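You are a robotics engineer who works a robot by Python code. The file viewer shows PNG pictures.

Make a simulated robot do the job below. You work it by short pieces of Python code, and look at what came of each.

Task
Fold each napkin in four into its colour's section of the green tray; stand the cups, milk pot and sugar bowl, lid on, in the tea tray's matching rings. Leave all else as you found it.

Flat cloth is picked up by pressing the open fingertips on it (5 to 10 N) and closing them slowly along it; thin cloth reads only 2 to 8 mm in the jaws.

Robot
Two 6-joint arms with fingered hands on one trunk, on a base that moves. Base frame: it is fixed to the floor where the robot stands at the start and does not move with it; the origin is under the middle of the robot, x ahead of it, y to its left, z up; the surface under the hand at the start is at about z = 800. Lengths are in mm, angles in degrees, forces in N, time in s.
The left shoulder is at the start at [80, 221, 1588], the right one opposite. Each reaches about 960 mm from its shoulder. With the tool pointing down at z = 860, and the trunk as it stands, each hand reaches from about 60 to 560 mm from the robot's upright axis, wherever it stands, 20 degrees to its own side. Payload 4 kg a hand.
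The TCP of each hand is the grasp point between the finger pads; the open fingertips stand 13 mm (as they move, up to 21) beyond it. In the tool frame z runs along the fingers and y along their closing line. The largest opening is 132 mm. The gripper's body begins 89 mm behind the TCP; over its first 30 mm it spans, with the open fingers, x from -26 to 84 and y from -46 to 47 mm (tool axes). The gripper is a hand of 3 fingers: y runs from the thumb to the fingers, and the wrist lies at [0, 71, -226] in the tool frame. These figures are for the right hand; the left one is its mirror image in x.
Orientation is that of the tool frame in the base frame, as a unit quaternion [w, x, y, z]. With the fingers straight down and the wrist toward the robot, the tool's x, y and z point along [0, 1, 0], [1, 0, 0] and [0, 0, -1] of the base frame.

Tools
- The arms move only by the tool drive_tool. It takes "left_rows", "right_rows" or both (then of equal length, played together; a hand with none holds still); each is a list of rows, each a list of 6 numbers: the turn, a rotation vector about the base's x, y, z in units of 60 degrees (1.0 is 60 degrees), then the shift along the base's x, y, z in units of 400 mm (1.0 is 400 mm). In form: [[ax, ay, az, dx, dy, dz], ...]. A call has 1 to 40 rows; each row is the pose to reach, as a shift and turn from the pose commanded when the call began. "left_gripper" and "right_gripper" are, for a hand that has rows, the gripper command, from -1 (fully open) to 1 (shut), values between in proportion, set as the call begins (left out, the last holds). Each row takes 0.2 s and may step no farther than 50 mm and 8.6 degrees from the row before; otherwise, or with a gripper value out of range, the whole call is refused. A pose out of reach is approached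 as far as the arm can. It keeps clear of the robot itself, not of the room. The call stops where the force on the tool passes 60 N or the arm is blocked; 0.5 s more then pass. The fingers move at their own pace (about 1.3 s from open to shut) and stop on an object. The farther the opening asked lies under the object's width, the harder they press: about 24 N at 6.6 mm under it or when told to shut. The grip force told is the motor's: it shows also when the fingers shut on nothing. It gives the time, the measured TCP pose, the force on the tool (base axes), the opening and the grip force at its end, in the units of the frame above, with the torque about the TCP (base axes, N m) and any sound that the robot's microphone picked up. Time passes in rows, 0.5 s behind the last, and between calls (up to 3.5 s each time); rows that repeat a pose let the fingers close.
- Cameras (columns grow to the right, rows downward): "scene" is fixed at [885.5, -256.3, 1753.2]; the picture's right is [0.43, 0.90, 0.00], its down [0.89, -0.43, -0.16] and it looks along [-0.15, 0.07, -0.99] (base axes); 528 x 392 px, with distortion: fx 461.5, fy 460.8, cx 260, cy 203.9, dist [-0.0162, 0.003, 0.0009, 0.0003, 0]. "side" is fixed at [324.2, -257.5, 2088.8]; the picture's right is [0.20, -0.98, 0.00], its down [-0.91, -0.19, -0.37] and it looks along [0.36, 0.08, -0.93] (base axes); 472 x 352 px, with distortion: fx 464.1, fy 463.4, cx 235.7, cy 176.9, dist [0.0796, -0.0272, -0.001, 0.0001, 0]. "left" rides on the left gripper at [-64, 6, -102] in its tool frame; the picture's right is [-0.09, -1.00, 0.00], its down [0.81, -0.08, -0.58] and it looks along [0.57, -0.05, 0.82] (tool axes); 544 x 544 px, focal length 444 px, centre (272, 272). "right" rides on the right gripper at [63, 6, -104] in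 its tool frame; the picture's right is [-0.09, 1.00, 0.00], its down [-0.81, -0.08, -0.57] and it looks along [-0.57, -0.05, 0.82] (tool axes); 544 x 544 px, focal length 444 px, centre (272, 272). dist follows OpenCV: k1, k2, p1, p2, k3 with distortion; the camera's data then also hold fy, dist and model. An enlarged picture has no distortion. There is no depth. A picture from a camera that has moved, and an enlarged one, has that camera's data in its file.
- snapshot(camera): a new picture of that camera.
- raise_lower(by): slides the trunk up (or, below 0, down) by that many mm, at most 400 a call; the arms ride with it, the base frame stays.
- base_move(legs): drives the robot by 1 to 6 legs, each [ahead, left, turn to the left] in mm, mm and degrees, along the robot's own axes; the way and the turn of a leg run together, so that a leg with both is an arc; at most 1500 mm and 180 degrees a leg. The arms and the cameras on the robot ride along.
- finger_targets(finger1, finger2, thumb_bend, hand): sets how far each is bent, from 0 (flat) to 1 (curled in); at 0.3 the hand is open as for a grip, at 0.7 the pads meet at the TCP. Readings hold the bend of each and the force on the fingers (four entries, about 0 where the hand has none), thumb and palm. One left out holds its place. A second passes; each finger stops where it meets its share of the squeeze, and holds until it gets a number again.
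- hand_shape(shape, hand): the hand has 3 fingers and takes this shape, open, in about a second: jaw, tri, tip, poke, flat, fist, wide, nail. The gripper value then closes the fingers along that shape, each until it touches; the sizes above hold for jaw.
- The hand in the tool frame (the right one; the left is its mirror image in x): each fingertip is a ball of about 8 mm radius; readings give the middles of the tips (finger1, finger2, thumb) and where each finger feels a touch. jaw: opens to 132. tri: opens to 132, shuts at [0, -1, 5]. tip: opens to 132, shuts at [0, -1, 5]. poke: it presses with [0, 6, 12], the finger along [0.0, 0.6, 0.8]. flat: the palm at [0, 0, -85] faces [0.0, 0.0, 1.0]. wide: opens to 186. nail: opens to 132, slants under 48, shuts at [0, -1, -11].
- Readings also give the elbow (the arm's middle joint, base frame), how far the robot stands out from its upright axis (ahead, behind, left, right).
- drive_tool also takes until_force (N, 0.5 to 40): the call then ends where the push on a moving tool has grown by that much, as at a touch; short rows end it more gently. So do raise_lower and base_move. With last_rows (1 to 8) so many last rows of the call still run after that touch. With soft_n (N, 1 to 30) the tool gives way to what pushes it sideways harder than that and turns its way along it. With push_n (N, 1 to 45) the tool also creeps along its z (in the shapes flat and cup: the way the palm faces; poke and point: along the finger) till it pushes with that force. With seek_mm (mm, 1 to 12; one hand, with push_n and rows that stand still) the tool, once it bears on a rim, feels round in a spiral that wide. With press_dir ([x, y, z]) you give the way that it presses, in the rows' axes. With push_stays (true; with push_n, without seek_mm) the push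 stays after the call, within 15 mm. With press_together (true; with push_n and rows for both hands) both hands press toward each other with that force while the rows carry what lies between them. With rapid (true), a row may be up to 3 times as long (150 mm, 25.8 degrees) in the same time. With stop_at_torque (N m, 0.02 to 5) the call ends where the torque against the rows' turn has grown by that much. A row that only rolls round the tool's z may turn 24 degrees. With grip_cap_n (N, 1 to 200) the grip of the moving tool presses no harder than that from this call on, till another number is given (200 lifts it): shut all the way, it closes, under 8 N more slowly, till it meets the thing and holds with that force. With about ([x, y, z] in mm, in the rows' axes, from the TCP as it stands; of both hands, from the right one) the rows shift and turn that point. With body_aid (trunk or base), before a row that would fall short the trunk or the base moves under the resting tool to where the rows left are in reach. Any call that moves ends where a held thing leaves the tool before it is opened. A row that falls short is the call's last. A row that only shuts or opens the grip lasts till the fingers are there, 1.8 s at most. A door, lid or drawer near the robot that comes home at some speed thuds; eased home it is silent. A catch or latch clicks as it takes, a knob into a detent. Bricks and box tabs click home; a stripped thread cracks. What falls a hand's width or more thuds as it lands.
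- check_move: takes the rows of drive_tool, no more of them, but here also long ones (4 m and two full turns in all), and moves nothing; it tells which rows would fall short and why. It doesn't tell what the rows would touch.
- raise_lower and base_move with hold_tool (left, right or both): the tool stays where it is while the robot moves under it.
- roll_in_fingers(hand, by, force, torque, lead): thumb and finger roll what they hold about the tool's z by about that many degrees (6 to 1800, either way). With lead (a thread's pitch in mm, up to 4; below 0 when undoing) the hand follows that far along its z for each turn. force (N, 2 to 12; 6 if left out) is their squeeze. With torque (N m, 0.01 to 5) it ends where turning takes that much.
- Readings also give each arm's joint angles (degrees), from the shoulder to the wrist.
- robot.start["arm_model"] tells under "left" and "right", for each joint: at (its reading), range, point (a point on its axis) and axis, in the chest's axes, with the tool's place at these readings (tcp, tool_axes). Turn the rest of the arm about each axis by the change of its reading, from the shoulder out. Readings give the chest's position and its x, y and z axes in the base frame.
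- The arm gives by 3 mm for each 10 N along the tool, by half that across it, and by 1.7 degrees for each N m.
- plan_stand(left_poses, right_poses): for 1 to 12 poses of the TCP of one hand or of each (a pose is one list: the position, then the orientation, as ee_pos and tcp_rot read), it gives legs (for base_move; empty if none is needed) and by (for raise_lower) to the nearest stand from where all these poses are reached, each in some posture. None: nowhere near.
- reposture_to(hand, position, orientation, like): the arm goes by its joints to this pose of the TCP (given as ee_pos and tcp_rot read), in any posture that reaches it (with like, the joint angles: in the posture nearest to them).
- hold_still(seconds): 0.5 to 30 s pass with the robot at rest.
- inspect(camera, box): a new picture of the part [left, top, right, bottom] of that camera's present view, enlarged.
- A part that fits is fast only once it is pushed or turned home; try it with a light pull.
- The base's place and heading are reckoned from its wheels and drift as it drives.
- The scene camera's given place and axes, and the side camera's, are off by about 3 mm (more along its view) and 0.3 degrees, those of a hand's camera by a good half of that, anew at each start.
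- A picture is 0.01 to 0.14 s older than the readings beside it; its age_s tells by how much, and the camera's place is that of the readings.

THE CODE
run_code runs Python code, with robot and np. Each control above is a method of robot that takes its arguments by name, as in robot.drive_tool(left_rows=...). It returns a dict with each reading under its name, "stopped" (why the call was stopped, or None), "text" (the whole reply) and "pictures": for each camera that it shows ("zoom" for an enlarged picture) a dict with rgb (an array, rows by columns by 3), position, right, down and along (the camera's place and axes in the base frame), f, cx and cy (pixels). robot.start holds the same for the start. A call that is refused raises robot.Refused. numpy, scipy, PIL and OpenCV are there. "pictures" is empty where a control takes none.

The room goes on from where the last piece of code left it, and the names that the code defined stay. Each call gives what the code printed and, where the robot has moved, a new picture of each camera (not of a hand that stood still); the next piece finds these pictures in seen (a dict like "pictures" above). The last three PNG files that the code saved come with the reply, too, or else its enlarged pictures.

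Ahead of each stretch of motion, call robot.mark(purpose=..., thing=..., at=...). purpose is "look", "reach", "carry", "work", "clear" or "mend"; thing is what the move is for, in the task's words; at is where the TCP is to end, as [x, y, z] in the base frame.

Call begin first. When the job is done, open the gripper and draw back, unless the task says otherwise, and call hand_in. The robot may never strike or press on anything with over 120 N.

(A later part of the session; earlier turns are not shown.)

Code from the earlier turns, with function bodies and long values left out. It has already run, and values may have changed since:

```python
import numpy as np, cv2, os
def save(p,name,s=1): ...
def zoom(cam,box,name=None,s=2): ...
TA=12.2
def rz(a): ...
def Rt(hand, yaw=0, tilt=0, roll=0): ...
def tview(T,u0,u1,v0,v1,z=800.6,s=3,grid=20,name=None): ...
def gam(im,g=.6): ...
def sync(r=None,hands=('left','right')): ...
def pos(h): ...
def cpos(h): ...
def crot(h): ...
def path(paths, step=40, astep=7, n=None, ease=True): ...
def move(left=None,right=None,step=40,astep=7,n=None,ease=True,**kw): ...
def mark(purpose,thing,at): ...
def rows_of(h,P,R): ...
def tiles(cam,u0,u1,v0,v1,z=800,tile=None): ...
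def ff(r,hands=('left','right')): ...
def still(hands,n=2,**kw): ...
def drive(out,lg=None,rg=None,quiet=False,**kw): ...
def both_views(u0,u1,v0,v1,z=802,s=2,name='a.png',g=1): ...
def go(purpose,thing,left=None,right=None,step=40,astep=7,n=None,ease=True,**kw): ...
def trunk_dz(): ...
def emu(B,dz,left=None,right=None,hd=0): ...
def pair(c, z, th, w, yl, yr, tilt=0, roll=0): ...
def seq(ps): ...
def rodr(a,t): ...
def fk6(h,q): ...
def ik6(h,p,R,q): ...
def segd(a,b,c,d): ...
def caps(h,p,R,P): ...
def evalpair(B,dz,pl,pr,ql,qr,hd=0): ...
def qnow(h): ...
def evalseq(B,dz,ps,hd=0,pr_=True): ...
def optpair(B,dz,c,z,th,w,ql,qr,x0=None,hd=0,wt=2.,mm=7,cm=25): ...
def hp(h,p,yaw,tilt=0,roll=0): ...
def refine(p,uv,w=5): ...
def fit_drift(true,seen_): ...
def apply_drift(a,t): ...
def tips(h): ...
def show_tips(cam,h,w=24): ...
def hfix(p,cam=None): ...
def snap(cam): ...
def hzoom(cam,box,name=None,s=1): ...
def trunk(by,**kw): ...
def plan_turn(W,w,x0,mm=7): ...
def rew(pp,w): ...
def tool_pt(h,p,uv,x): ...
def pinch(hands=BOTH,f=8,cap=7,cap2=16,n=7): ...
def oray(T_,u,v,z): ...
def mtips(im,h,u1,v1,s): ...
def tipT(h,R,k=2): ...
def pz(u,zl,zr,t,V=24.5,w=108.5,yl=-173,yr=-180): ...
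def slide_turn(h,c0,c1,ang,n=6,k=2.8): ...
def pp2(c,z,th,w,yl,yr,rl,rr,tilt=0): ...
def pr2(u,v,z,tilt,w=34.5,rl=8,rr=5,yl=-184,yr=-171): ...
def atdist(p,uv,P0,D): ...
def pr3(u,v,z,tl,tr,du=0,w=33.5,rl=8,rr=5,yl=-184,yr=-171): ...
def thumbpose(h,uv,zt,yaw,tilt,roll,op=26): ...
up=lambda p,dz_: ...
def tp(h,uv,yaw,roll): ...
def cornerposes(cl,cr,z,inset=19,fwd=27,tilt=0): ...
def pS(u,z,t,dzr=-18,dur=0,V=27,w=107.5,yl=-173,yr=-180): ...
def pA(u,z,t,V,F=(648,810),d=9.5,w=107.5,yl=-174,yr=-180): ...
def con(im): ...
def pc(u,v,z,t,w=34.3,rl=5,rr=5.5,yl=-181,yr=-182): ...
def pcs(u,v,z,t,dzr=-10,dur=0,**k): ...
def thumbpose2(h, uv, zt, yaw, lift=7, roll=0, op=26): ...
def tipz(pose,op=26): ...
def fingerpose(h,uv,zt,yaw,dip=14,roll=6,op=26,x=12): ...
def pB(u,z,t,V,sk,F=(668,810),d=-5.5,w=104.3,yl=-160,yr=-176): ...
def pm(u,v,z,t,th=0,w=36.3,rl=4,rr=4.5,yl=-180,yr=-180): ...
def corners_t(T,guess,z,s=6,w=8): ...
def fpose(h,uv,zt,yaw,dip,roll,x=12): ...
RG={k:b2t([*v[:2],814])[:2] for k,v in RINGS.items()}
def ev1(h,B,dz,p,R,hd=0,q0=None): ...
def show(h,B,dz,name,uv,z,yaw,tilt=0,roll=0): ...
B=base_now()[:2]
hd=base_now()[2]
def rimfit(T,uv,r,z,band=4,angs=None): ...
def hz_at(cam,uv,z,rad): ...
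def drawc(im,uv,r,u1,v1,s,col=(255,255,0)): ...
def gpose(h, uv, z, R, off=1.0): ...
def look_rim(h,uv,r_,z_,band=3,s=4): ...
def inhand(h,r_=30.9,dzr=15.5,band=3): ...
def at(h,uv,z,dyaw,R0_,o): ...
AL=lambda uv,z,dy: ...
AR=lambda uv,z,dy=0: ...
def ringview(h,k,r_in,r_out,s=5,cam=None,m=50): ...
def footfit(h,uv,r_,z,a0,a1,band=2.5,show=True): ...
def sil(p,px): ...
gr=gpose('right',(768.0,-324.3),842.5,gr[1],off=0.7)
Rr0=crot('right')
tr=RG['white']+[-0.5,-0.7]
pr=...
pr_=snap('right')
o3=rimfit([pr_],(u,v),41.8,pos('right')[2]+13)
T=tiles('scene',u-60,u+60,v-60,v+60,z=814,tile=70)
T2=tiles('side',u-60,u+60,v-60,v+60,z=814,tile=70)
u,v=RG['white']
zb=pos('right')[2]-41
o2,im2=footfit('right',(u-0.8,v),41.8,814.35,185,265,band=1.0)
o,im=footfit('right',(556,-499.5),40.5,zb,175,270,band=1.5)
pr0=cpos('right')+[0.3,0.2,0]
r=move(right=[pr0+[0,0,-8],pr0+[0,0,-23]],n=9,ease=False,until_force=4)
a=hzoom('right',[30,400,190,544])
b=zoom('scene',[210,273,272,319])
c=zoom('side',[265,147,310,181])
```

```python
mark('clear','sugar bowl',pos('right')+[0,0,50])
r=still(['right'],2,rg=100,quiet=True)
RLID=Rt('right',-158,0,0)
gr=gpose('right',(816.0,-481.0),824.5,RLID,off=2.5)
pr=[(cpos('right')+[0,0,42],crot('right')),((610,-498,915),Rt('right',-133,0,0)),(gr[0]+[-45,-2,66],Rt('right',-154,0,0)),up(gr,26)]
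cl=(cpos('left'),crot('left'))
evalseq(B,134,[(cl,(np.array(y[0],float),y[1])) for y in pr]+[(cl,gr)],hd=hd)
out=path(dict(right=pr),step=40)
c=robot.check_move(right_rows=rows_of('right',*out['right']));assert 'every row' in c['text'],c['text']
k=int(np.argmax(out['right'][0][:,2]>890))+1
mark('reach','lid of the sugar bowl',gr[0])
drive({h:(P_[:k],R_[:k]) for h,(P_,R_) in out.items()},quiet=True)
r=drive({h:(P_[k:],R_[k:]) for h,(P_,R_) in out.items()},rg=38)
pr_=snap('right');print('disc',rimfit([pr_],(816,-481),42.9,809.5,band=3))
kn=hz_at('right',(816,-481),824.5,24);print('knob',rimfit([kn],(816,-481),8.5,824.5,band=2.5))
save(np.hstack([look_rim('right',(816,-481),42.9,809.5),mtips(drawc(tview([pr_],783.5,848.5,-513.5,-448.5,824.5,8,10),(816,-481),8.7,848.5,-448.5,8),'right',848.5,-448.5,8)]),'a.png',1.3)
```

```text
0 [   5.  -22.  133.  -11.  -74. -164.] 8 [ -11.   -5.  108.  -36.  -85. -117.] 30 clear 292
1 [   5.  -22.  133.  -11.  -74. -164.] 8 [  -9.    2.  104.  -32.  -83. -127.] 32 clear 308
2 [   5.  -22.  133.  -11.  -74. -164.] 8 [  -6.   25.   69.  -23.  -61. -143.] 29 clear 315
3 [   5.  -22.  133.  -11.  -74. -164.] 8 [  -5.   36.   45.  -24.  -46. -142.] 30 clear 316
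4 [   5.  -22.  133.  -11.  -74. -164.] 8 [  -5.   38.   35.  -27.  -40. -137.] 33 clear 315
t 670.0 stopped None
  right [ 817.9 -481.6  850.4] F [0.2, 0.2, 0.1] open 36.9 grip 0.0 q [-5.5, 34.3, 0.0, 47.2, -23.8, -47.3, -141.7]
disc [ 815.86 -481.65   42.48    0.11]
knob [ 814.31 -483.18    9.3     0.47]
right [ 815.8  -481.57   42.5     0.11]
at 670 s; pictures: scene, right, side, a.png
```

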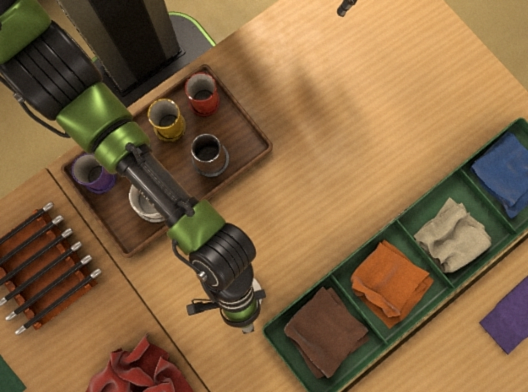

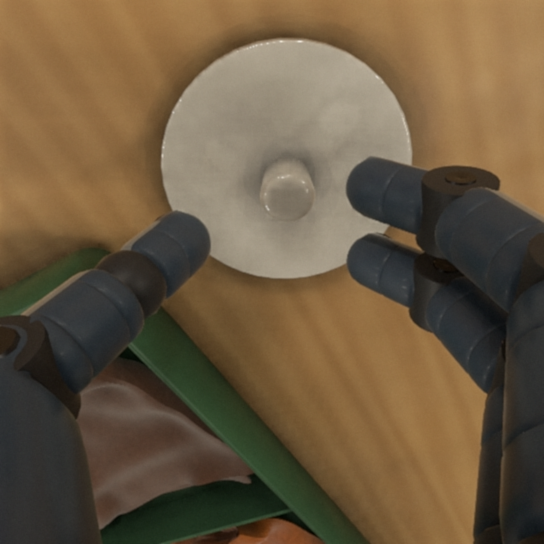

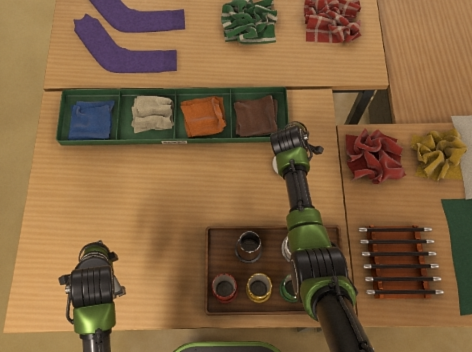

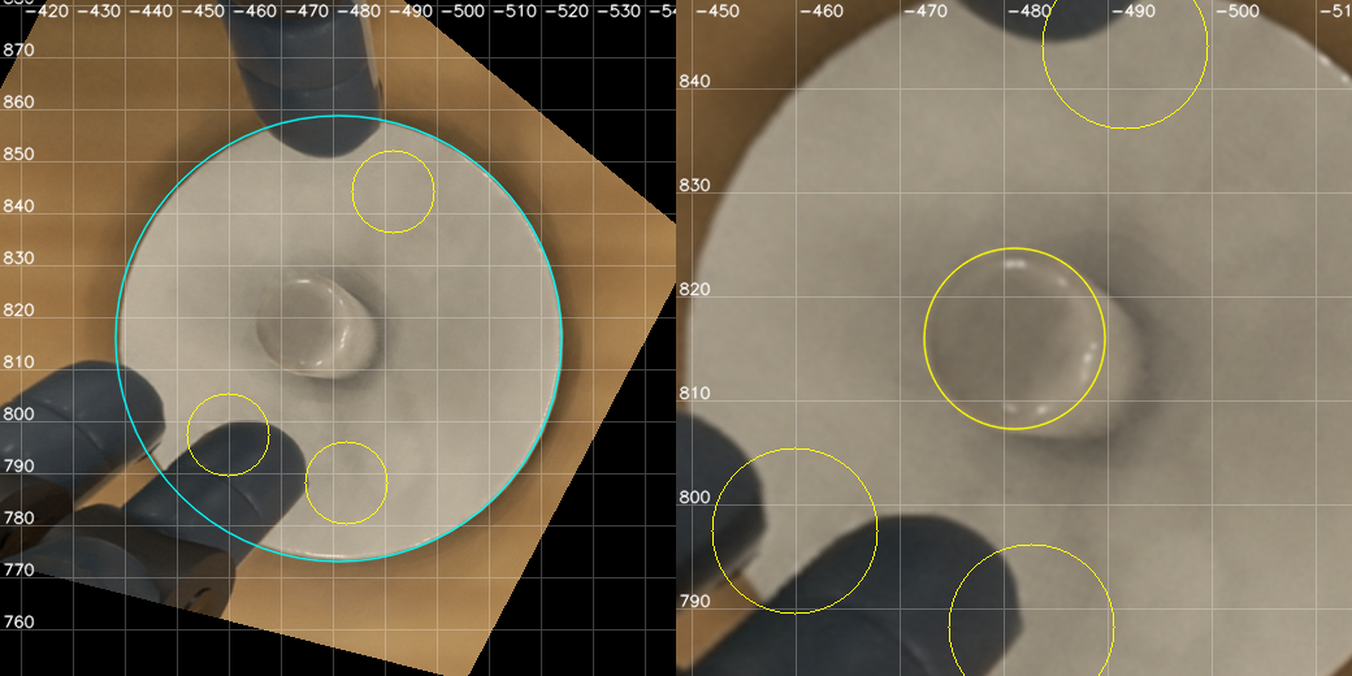

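```python
gr=gpose('right',(816.0,-481.2),824.0,RLID,off=2.5)
r=go('reach','lid of the sugar bowl',right=[gr],step=12,quiet=True)
r=still(['right'],4,rg=0,grip_cap_n=10);ff(r,['right'])
pr_=snap('right');print('disc',rimfit([pr_],(816,-481),42.9,809.5,band=3,angs=np.r_[np.arange(210,300,2),np.arange(40,95,2)]+TA))
save(gam(pr_['rgb'],.8),'a.png',1.5)
```

```text
t 673.4 stopped None
  right [ 818.1 -482.1  823.2] F [0.5, -0.2, 0.1] open 8.7 grip 10.2 q [-5.4, 36.9, 0.0, 37.9, -26.8, -41.3, -137.6]
   right fingers [5.6, 3.9, 0.0, 0.0, 9.2, 0.0] tips [[11.6, 12.5, 5.2], [-11.8, 12.9, 5.3], [0.1, -10.7, 4.1]] tq [0.06, 0.08, 0.0]
disc [ 814.83 -481.45   42.43    0.09]
at 673 s; pictures: scene, right, side, a.png
```

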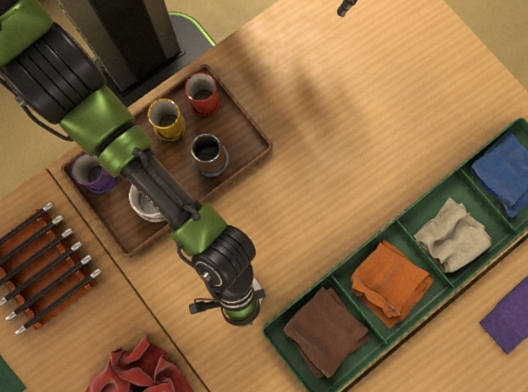

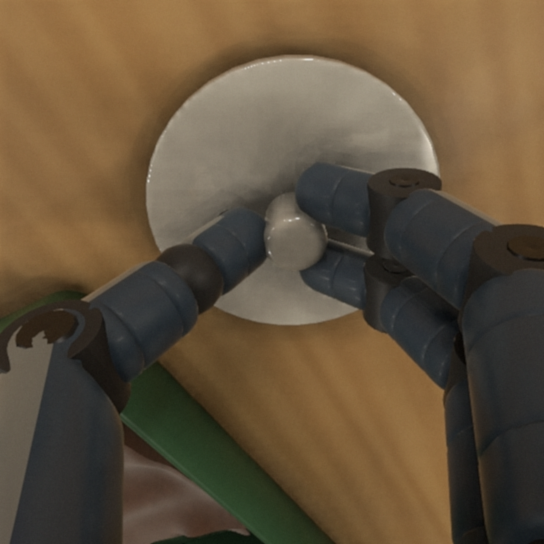

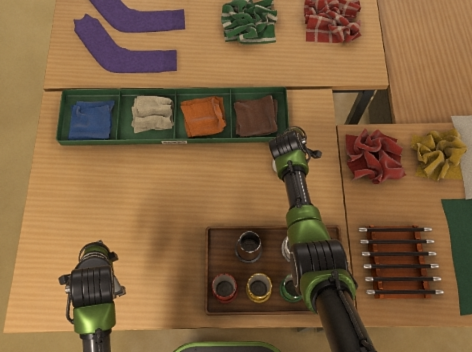

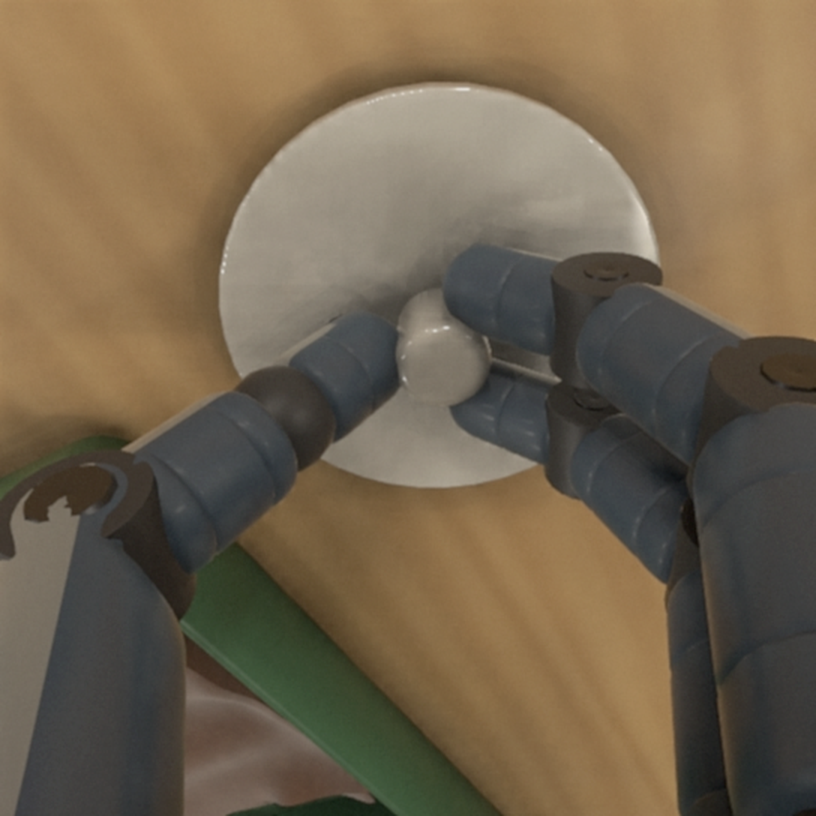

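```python
Rr0=crot('right');tr=np.array([558.9,-500.2])
pr=[(cpos('right')+[0,0,24],Rr0),((770,-485,895),Rr0),((630,-497,918),Rr0),((*(tr+[6,0]),911),Rr0),((*tr,897),Rr0)]
r=go('carry','lid of the sugar bowl',right=pr,step=34);ff(r,['right'])
pr_=snap('right');p=pos('right');zl=p[2]-13.7
a=hzoom('right',[120,10,460,350])
print('disc',rimfit([a],p[:2]+[-3.3,.65],42.5,zl,band=2,angs=np.r_[np.arange(205,300,2),np.arange(40,95,2)]+TA))
print('bowl rim',rimfit([a],(555.4,-499.7),41.7,863.7,band=2,angs=np.arange(215,285,2)+TA))
u,v=RG['white'];T=tiles('scene',u-60,u+60,v-60,v+60,z=870,tile=70)
save(gam(np.hstack([drawc(tview([a],u-60,u+60,v-60,v+60,863.7,5,10),(555.4,-499.7),41.7,u+60,v+60,5),drawc(tview([a],u-60,u+60,v-60,v+60,zl,5,10),p[:2]+[-3.3,.65],42.5,u+60,v+60,5),drawc(tview(T,u-60,u+60,v-60,v+60,863.7,5,10),(u,v),42,u+60,v+60,5)]),.9),'a.png')
```

```text
t 676.5 stopped None
  right [ 558.5 -499.8  896.6] F [0.5, -0.3, -0.4] open 8.7 grip 10.1 q [-6.5, -9.5, 0.0, 113.4, -19.3, -68.6, -150.3]
   right fingers [5.1, 4.4, 0.0, 0.1, 9.4, 0.0] tips [[11.6, 12.5, 5.2], [-11.8, 12.9, 5.3], [-0.1, -10.7, 2.2]] tq [0.07, 0.05, 0.0]
disc [ 555.41 -498.96   42.39    0.1 ]
bowl rim [ 549.89 -513.82   29.49    0.08]
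at 676 s; pictures: scene, right, side, a.png
```

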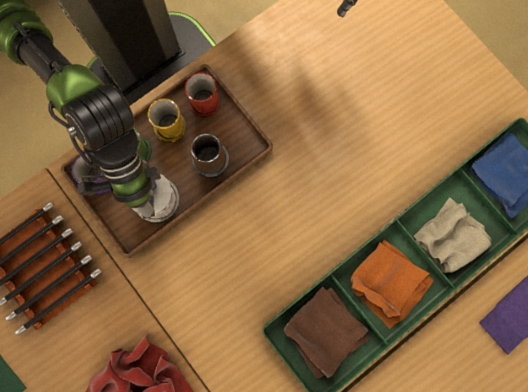

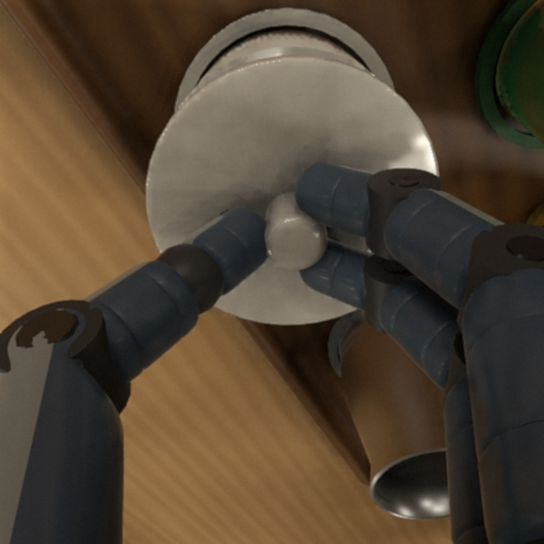

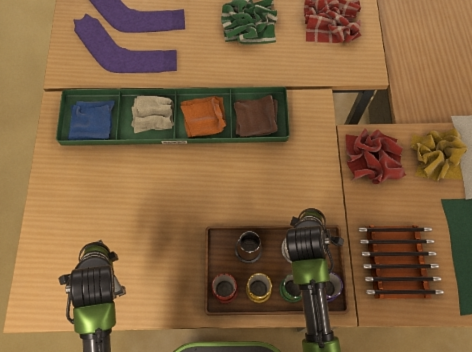

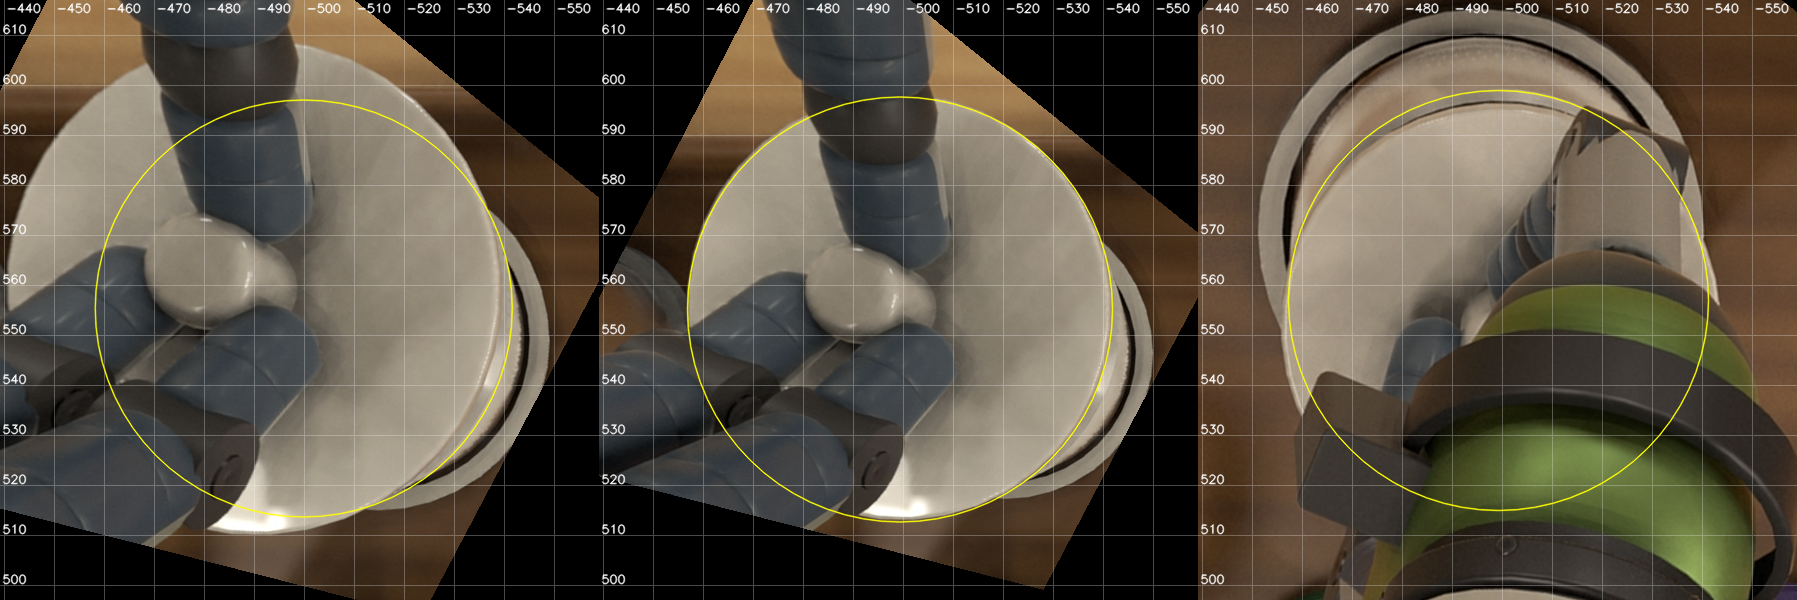

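```python
A_=np.arange(-20,65,1.5)+TA
im1=drawc(tview(T,u+10,u+60,v-40,v+55,863.7,9,10),(u,v),42,u+60,v+55,9)
im2=drawc(tview(T,u+10,u+60,v-40,v+55,zl-2,9,10),(u,v),42.9,u+60,v+55,9)
save(gam(np.vstack([im1,im2]),1.1),'a.png',1.2)
```

```text
at 676 s; pictures: a.png
```

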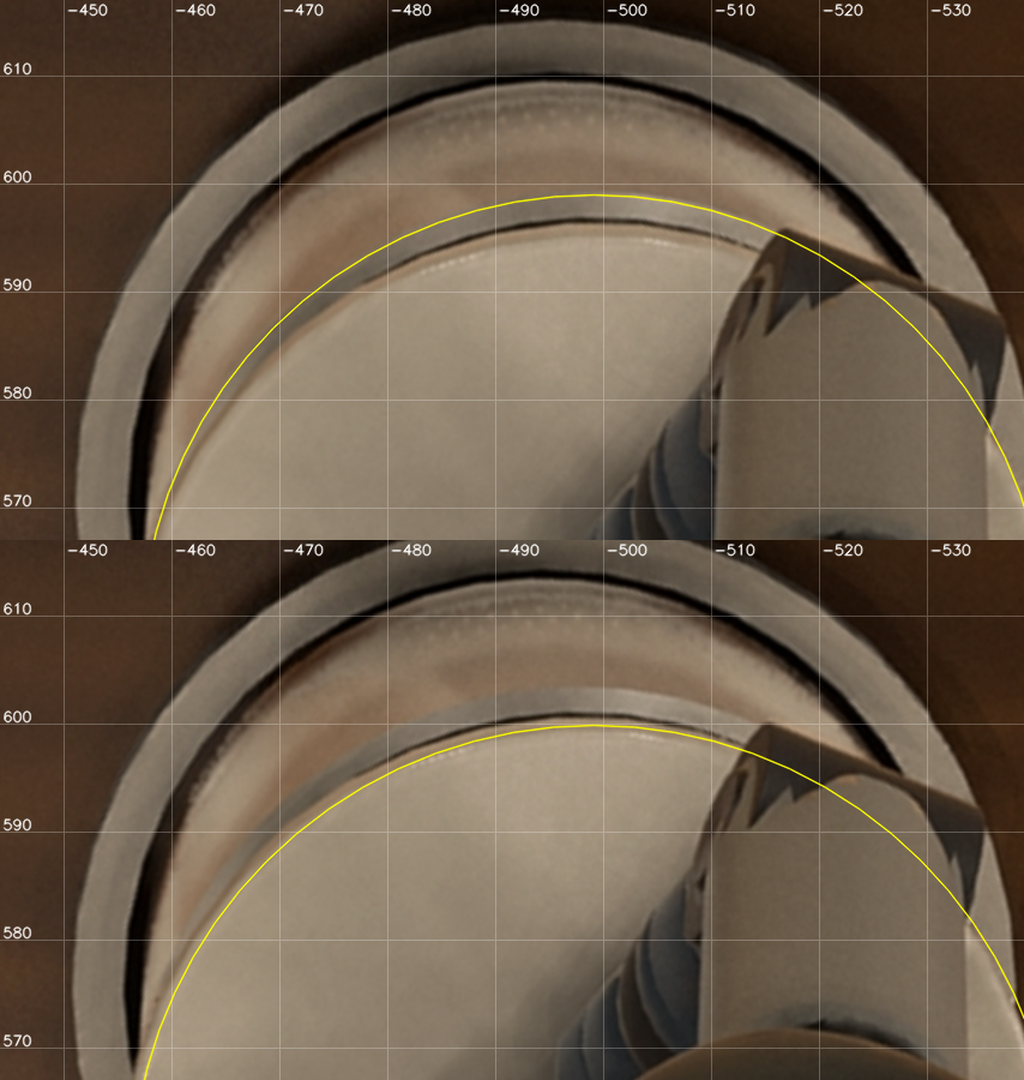

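```python
mark('carry','lid of the sugar bowl',(558.3,-500.5,881))
pr0=cpos('right')+[-0.2,-0.7,0]
r=move(right=[pr0+[0,0,-6],pr0+[0,0,-20]],n=9,ease=False,until_force=4);ff(r,['right']);print(r['text'][-300:])
pr_=snap('right');save(gam(pr_['rgb'],.8),'a.png',1.5)
```

```text
t 678.9 stopped stopped in row 9 (right hand): the force on the tool changed by as much as was asked; the commanded pose now lies on the row's line, as far along as the tool got
  right [ 558.6 -501.2  881.1] F [0.0, 0.1, -0.8] open 9.0 grip 9.6 q [-6.2, -9.8, 0.0, 111.1, -19.4, -66.1, -149.6]
   right fingers [5.4, 4.8, 0.1, 0.0, 9.4, 0.0] tips [[11.6, 12.5, 5.2], [-11.8, 12.9, 5.3], [0.4, -11.6, 3.3]] tq [0.01, 0.0, 0.01]
0.0, 300.0]
chest position: [161.7, -258.6, 1453.5]
chest axes: [[0.9765, 0.2157, -0.0013], [-0.2157, 0.9765, 0.0], [0.0012, 0.0003, 1.0]]
stopped in row 9 (right hand): the force on the tool changed by as much as was asked; the commanded pose now lies on the row's line, as far along as the tool got
at 679 s; pictures: scene, right, side, a.png
```

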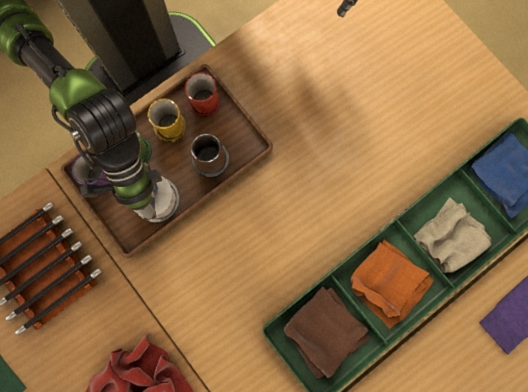

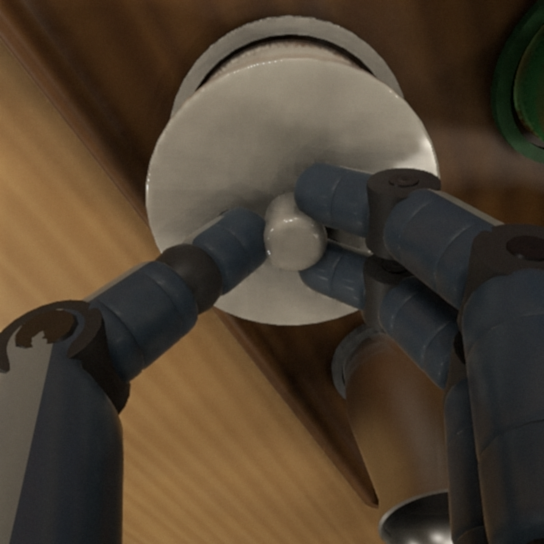

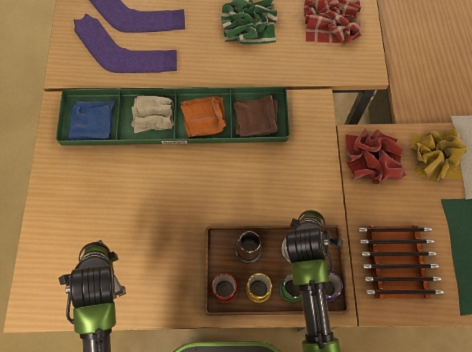

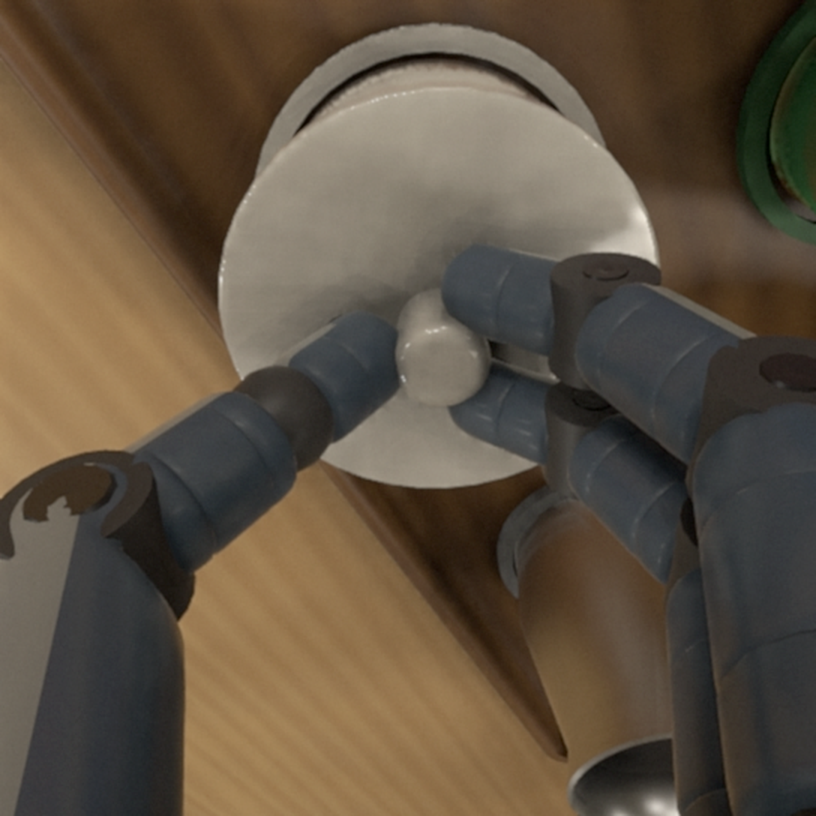

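```python
mark('work','lid of the sugar bowl',pos('right'))
r=still(['right'],4,push_n=8);ff(r,['right']);print([l for l in r['text'].split('\n') if 'sound' in l or 'click' in l or 'heard' in l])
sync()
mark('clear','lid of the sugar bowl',(600,-760,985))
r=move(right=[cpos('right')+[0,0,2]],n=2,ease=False,rg=45,quiet=True)
pr=[(cpos('right')+[0,0,40],crot('right')),((575,-570,965),Rt('right',-152,0,0)),((560,-760,985),Rt('right',-130,0,0))]
pl=[(cpos('left'),crot('left')),(cpos('left')+[0,15,8],Rt('left',-155,0,0)),((470,40,985),Rt('left',-146,0,0))]
out=path(dict(left=pl,right=pr),step=36)
c=robot.check_move(**{h+'_rows':rows_of(h,*out[h]) for h in out});assert 'every row' in c['text'],c['text']
k=int(np.argmax(out['right'][0][:,2]>915))+1
drive({h:(P_[:k],R_[:k]) for h,(P_,R_) in out.items()},quiet=True)
r=drive({h:(P_[k:],R_[k:]) for h,(P_,R_) in out.items()},lg=132,rg=132)
T,T2=both_views(380,630,-650,-230,z=814,s=1.9,g=.8,name='a.png')
pl_=snap('left');pr_=snap('right');save(gam(np.hstack([pl_['rgb'],pr_['rgb']]),.8),'b.png',1.4)
```

```text
t 679.9 stopped None
  right [ 558.6 -501.   880.8] F [-0.8, -1.7, 6.7] open 9.3 grip 9.6 q [-6.3, -9.8, 0.0, 110.9, -19.7, -65.9, -149.4]
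   right fingers [7.3, 4.6, 0.0, 0.0, 14.3, 0.0] tips [[11.6, 12.5, 5.2], [-11.8, 12.9, 5.3], [0.3, -10.0, 2.8]] tq [0.01, -0.04, 0.0]
[]
t 685.2 stopped None
  left [470.5  40.5 984.8] F [-0.1, -0.8, 0.5] open 132.1 grip 0.0 q [16.5, -18.1, 0.0, 135.8, -11.5, -79.2, -163.9]
  right [ 559.7 -760.2  985.1] F [-0.3, 0.7, -0.4] open 131.4 grip 0.1 q [30.6, 5.1, 0.0, 113.1, -11.9, -80.2, -163.1]
at 685 s; pictures: scene, right, left, side, a.png, b.png
```

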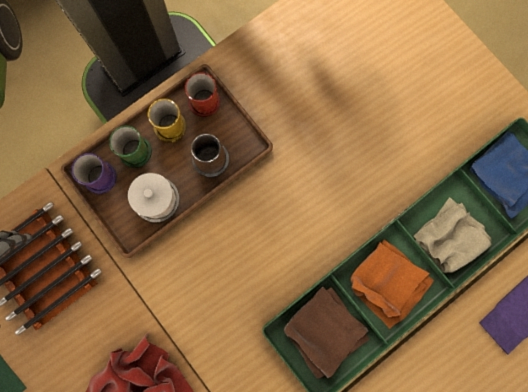

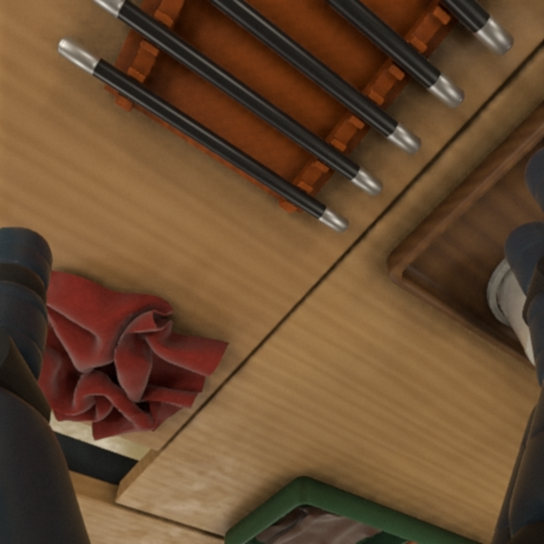

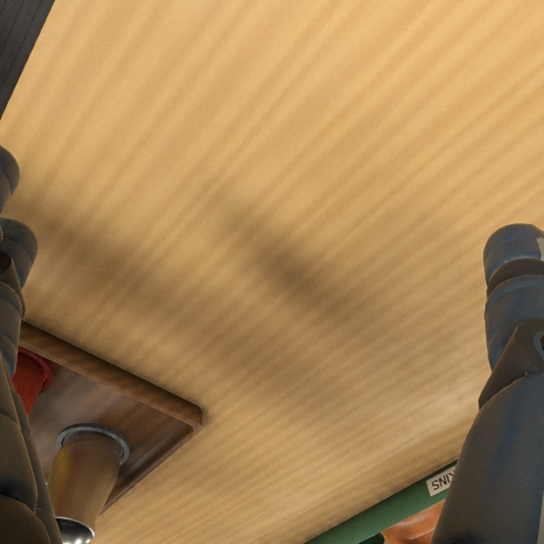

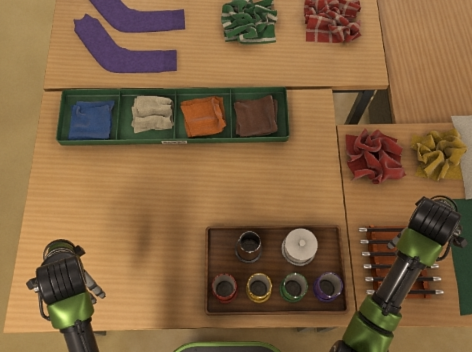

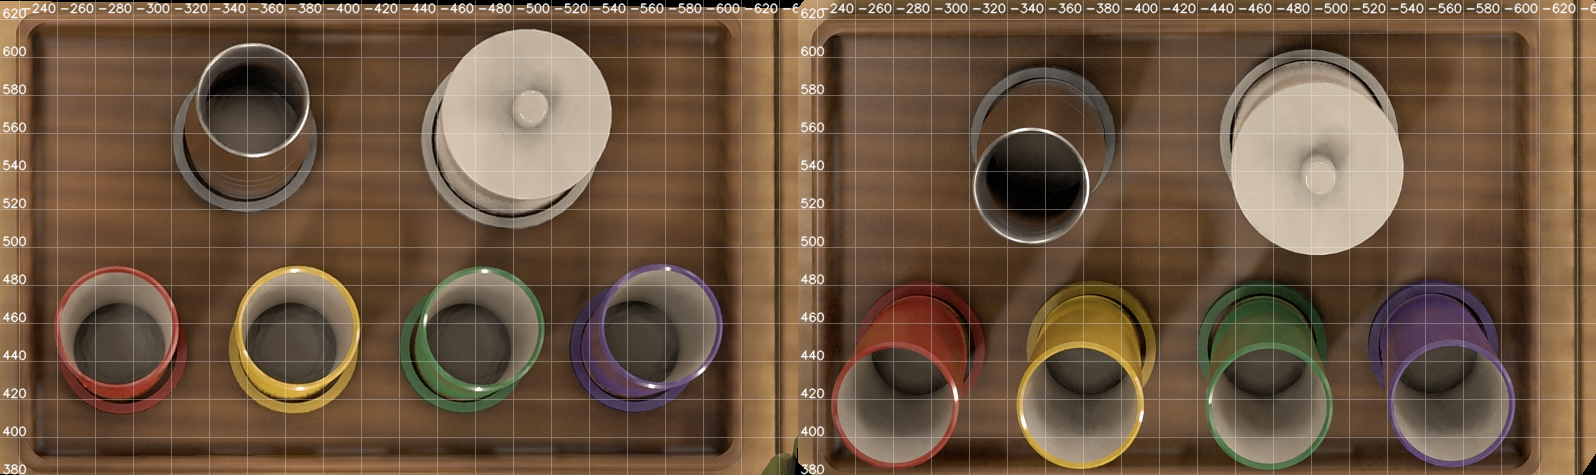

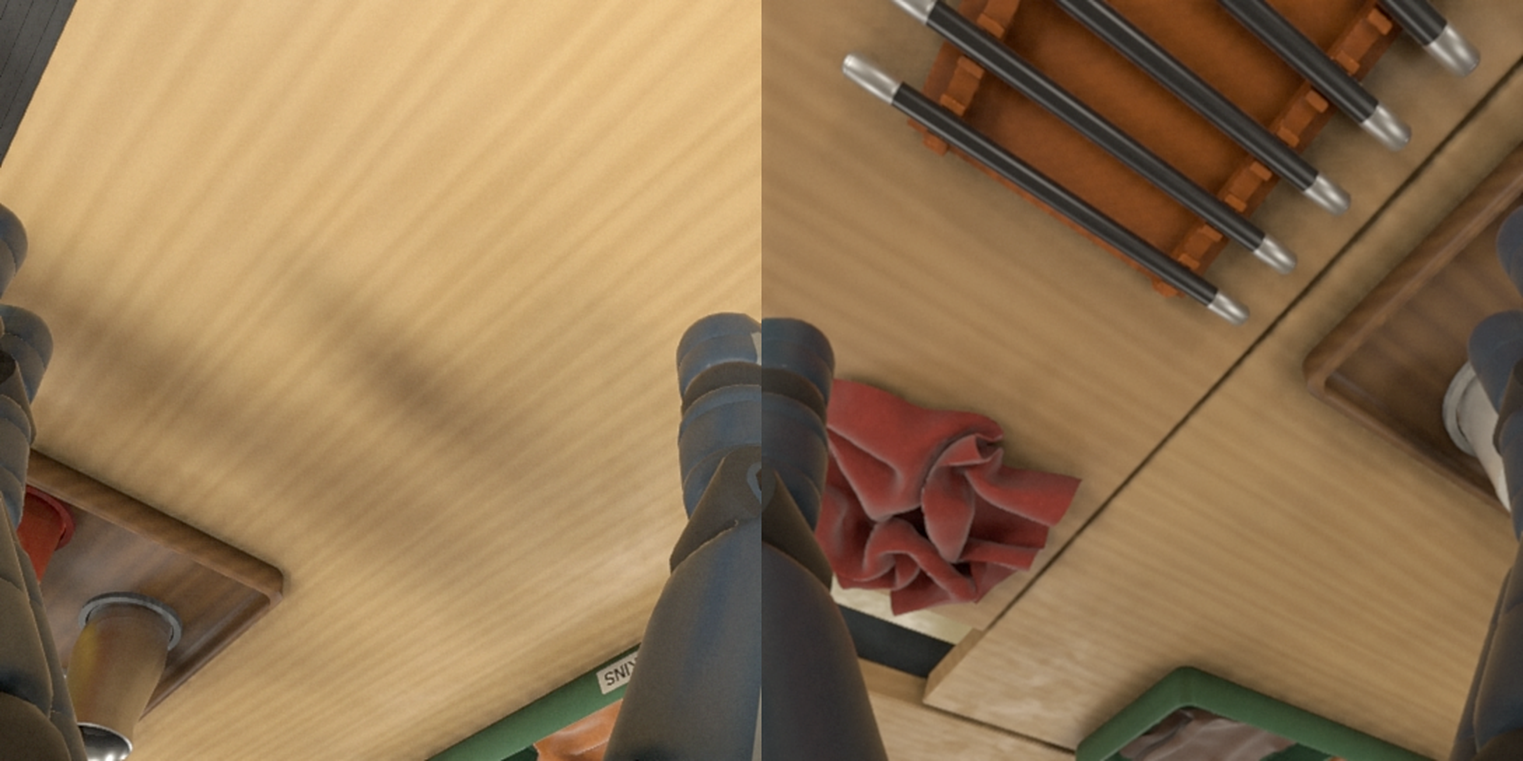

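```python
for k,r_,z_ in(('red',30.9,881.1),('yellow',30.9,881.1),('green',30.9,881.1),('purple',30.9,881.1),('grey',26.6,895.6),('white',42.9,867.3)):
    u,v=RG[k];o=[]
    for cam in('scene','side'):
        f=rimfit(tiles(cam,u-55,u+55,v-55,v+55,z=z_,tile=70),(u,v),r_,z_,band=1.6);o.append(np.r_[f[:2]-[u,v],f[2:]].round(1))
    print(k,o)
T=tiles('side',880,1085,-500,220,tile=60);T2=tiles('scene',880,1085,-500,220,tile=60)
save(gam(np.vstack([tview(t,880,1085,-500,220,810,2.2,20) for t in (T,T2)]),.8),'a.png')
s1=robot.snapshot(camera='side')['pictures']['side']['rgb'];s2=robot.snapshot(camera='scene')['pictures']['scene']['rgb']
p0=robot.start['pictures']
save(np.hstack([p0['side']['rgb'],s1]),'b.png',1.7);save(np.hstack([p0['scene']['rgb'],s2]),'c.png',1.5)
```

```text
red [array([-0.9,  0.8, 29.6,  0.3]), array([ 1.9,  0.7, 29.6,  0.4])]
yellow [array([-1.3,  1.9, 31.1,  0. ]), array([ 0.2,  1.3, 31.1,  0.1])]
green [array([-0.4, -0.6, 29.6,  0.3]), array([-0.5, -0.7, 31. ,  0. ])]
purple [array([-1.2, -0.3, 30.5,  0.3]), array([ 0.7,  0.3, 31. ,  0.1])]
grey [array([-0.4, -1.6, 27.2,  0.1]), array([ 0.4, -2.2, 27.3,  0.3])]
white [array([-0.2, -0.4, 42.8,  0.1]), array([-0.1, -0.5, 42.9,  0.1])]
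at 685 s; pictures: a.png, b.png, c.png
```

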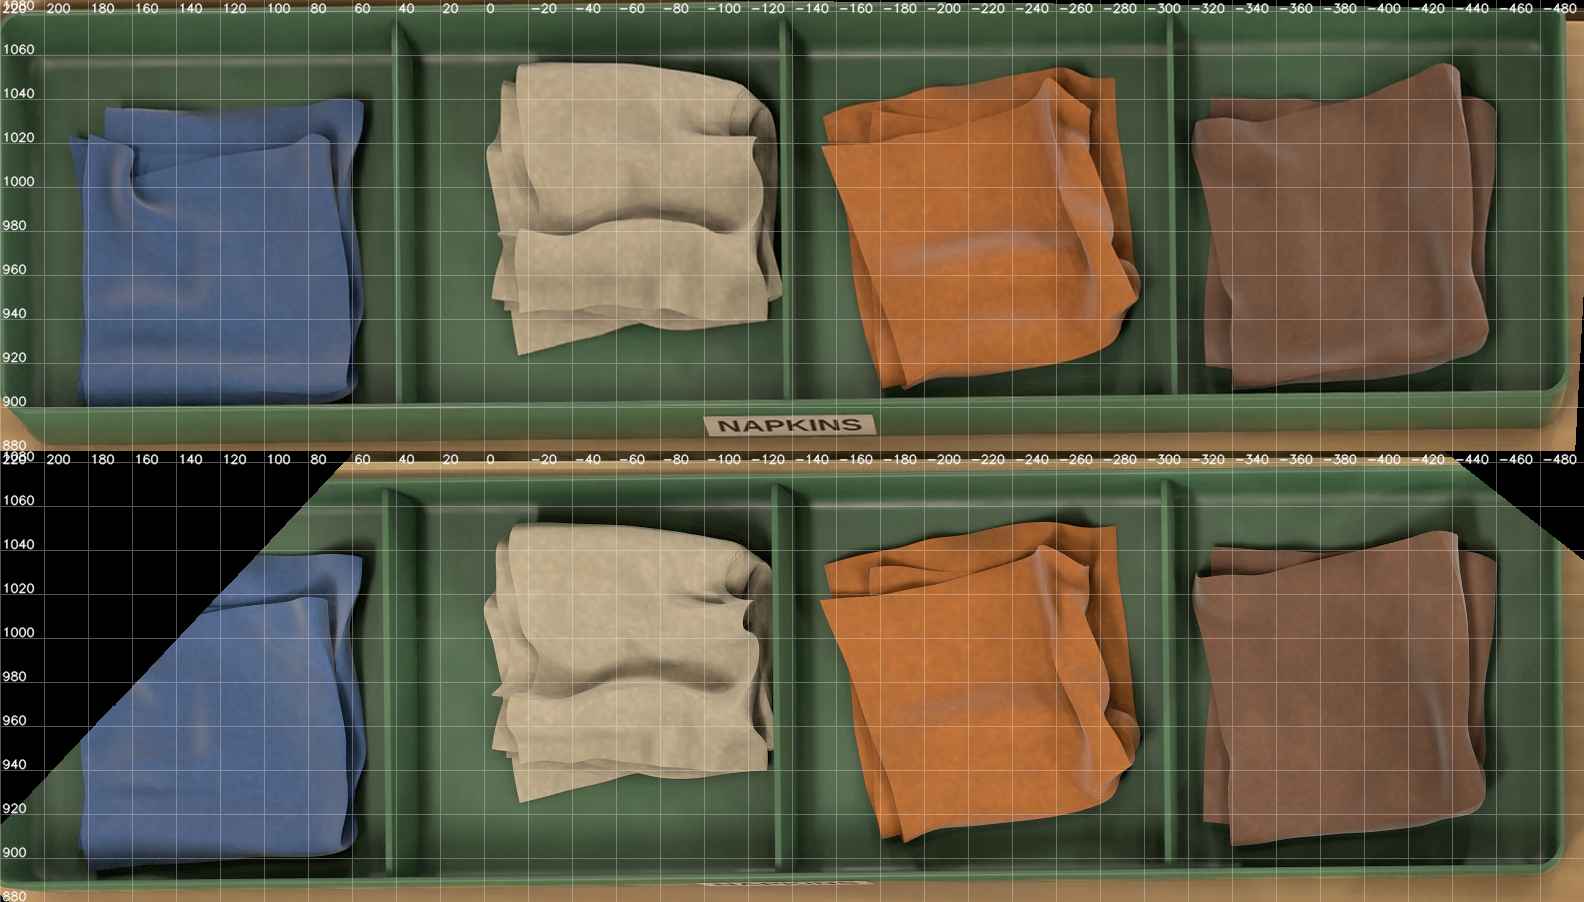

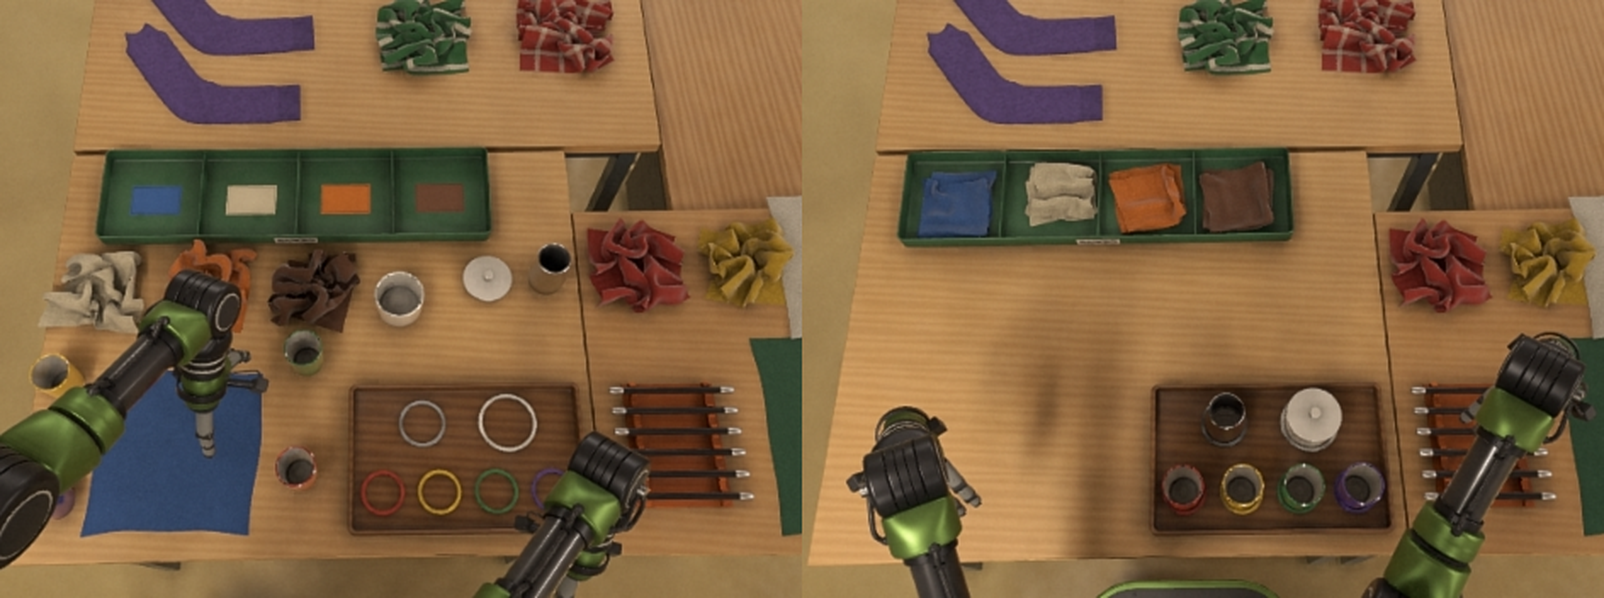

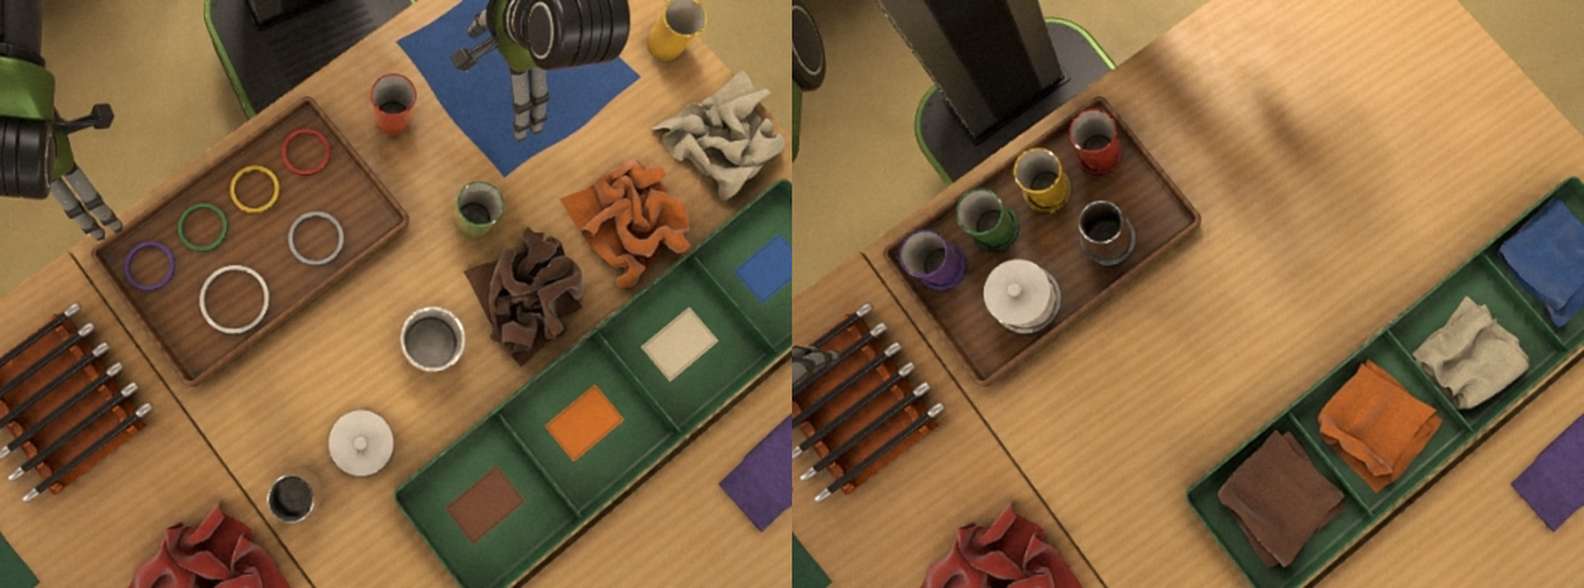

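Request:
hand_in()

```text
Handed in.
```

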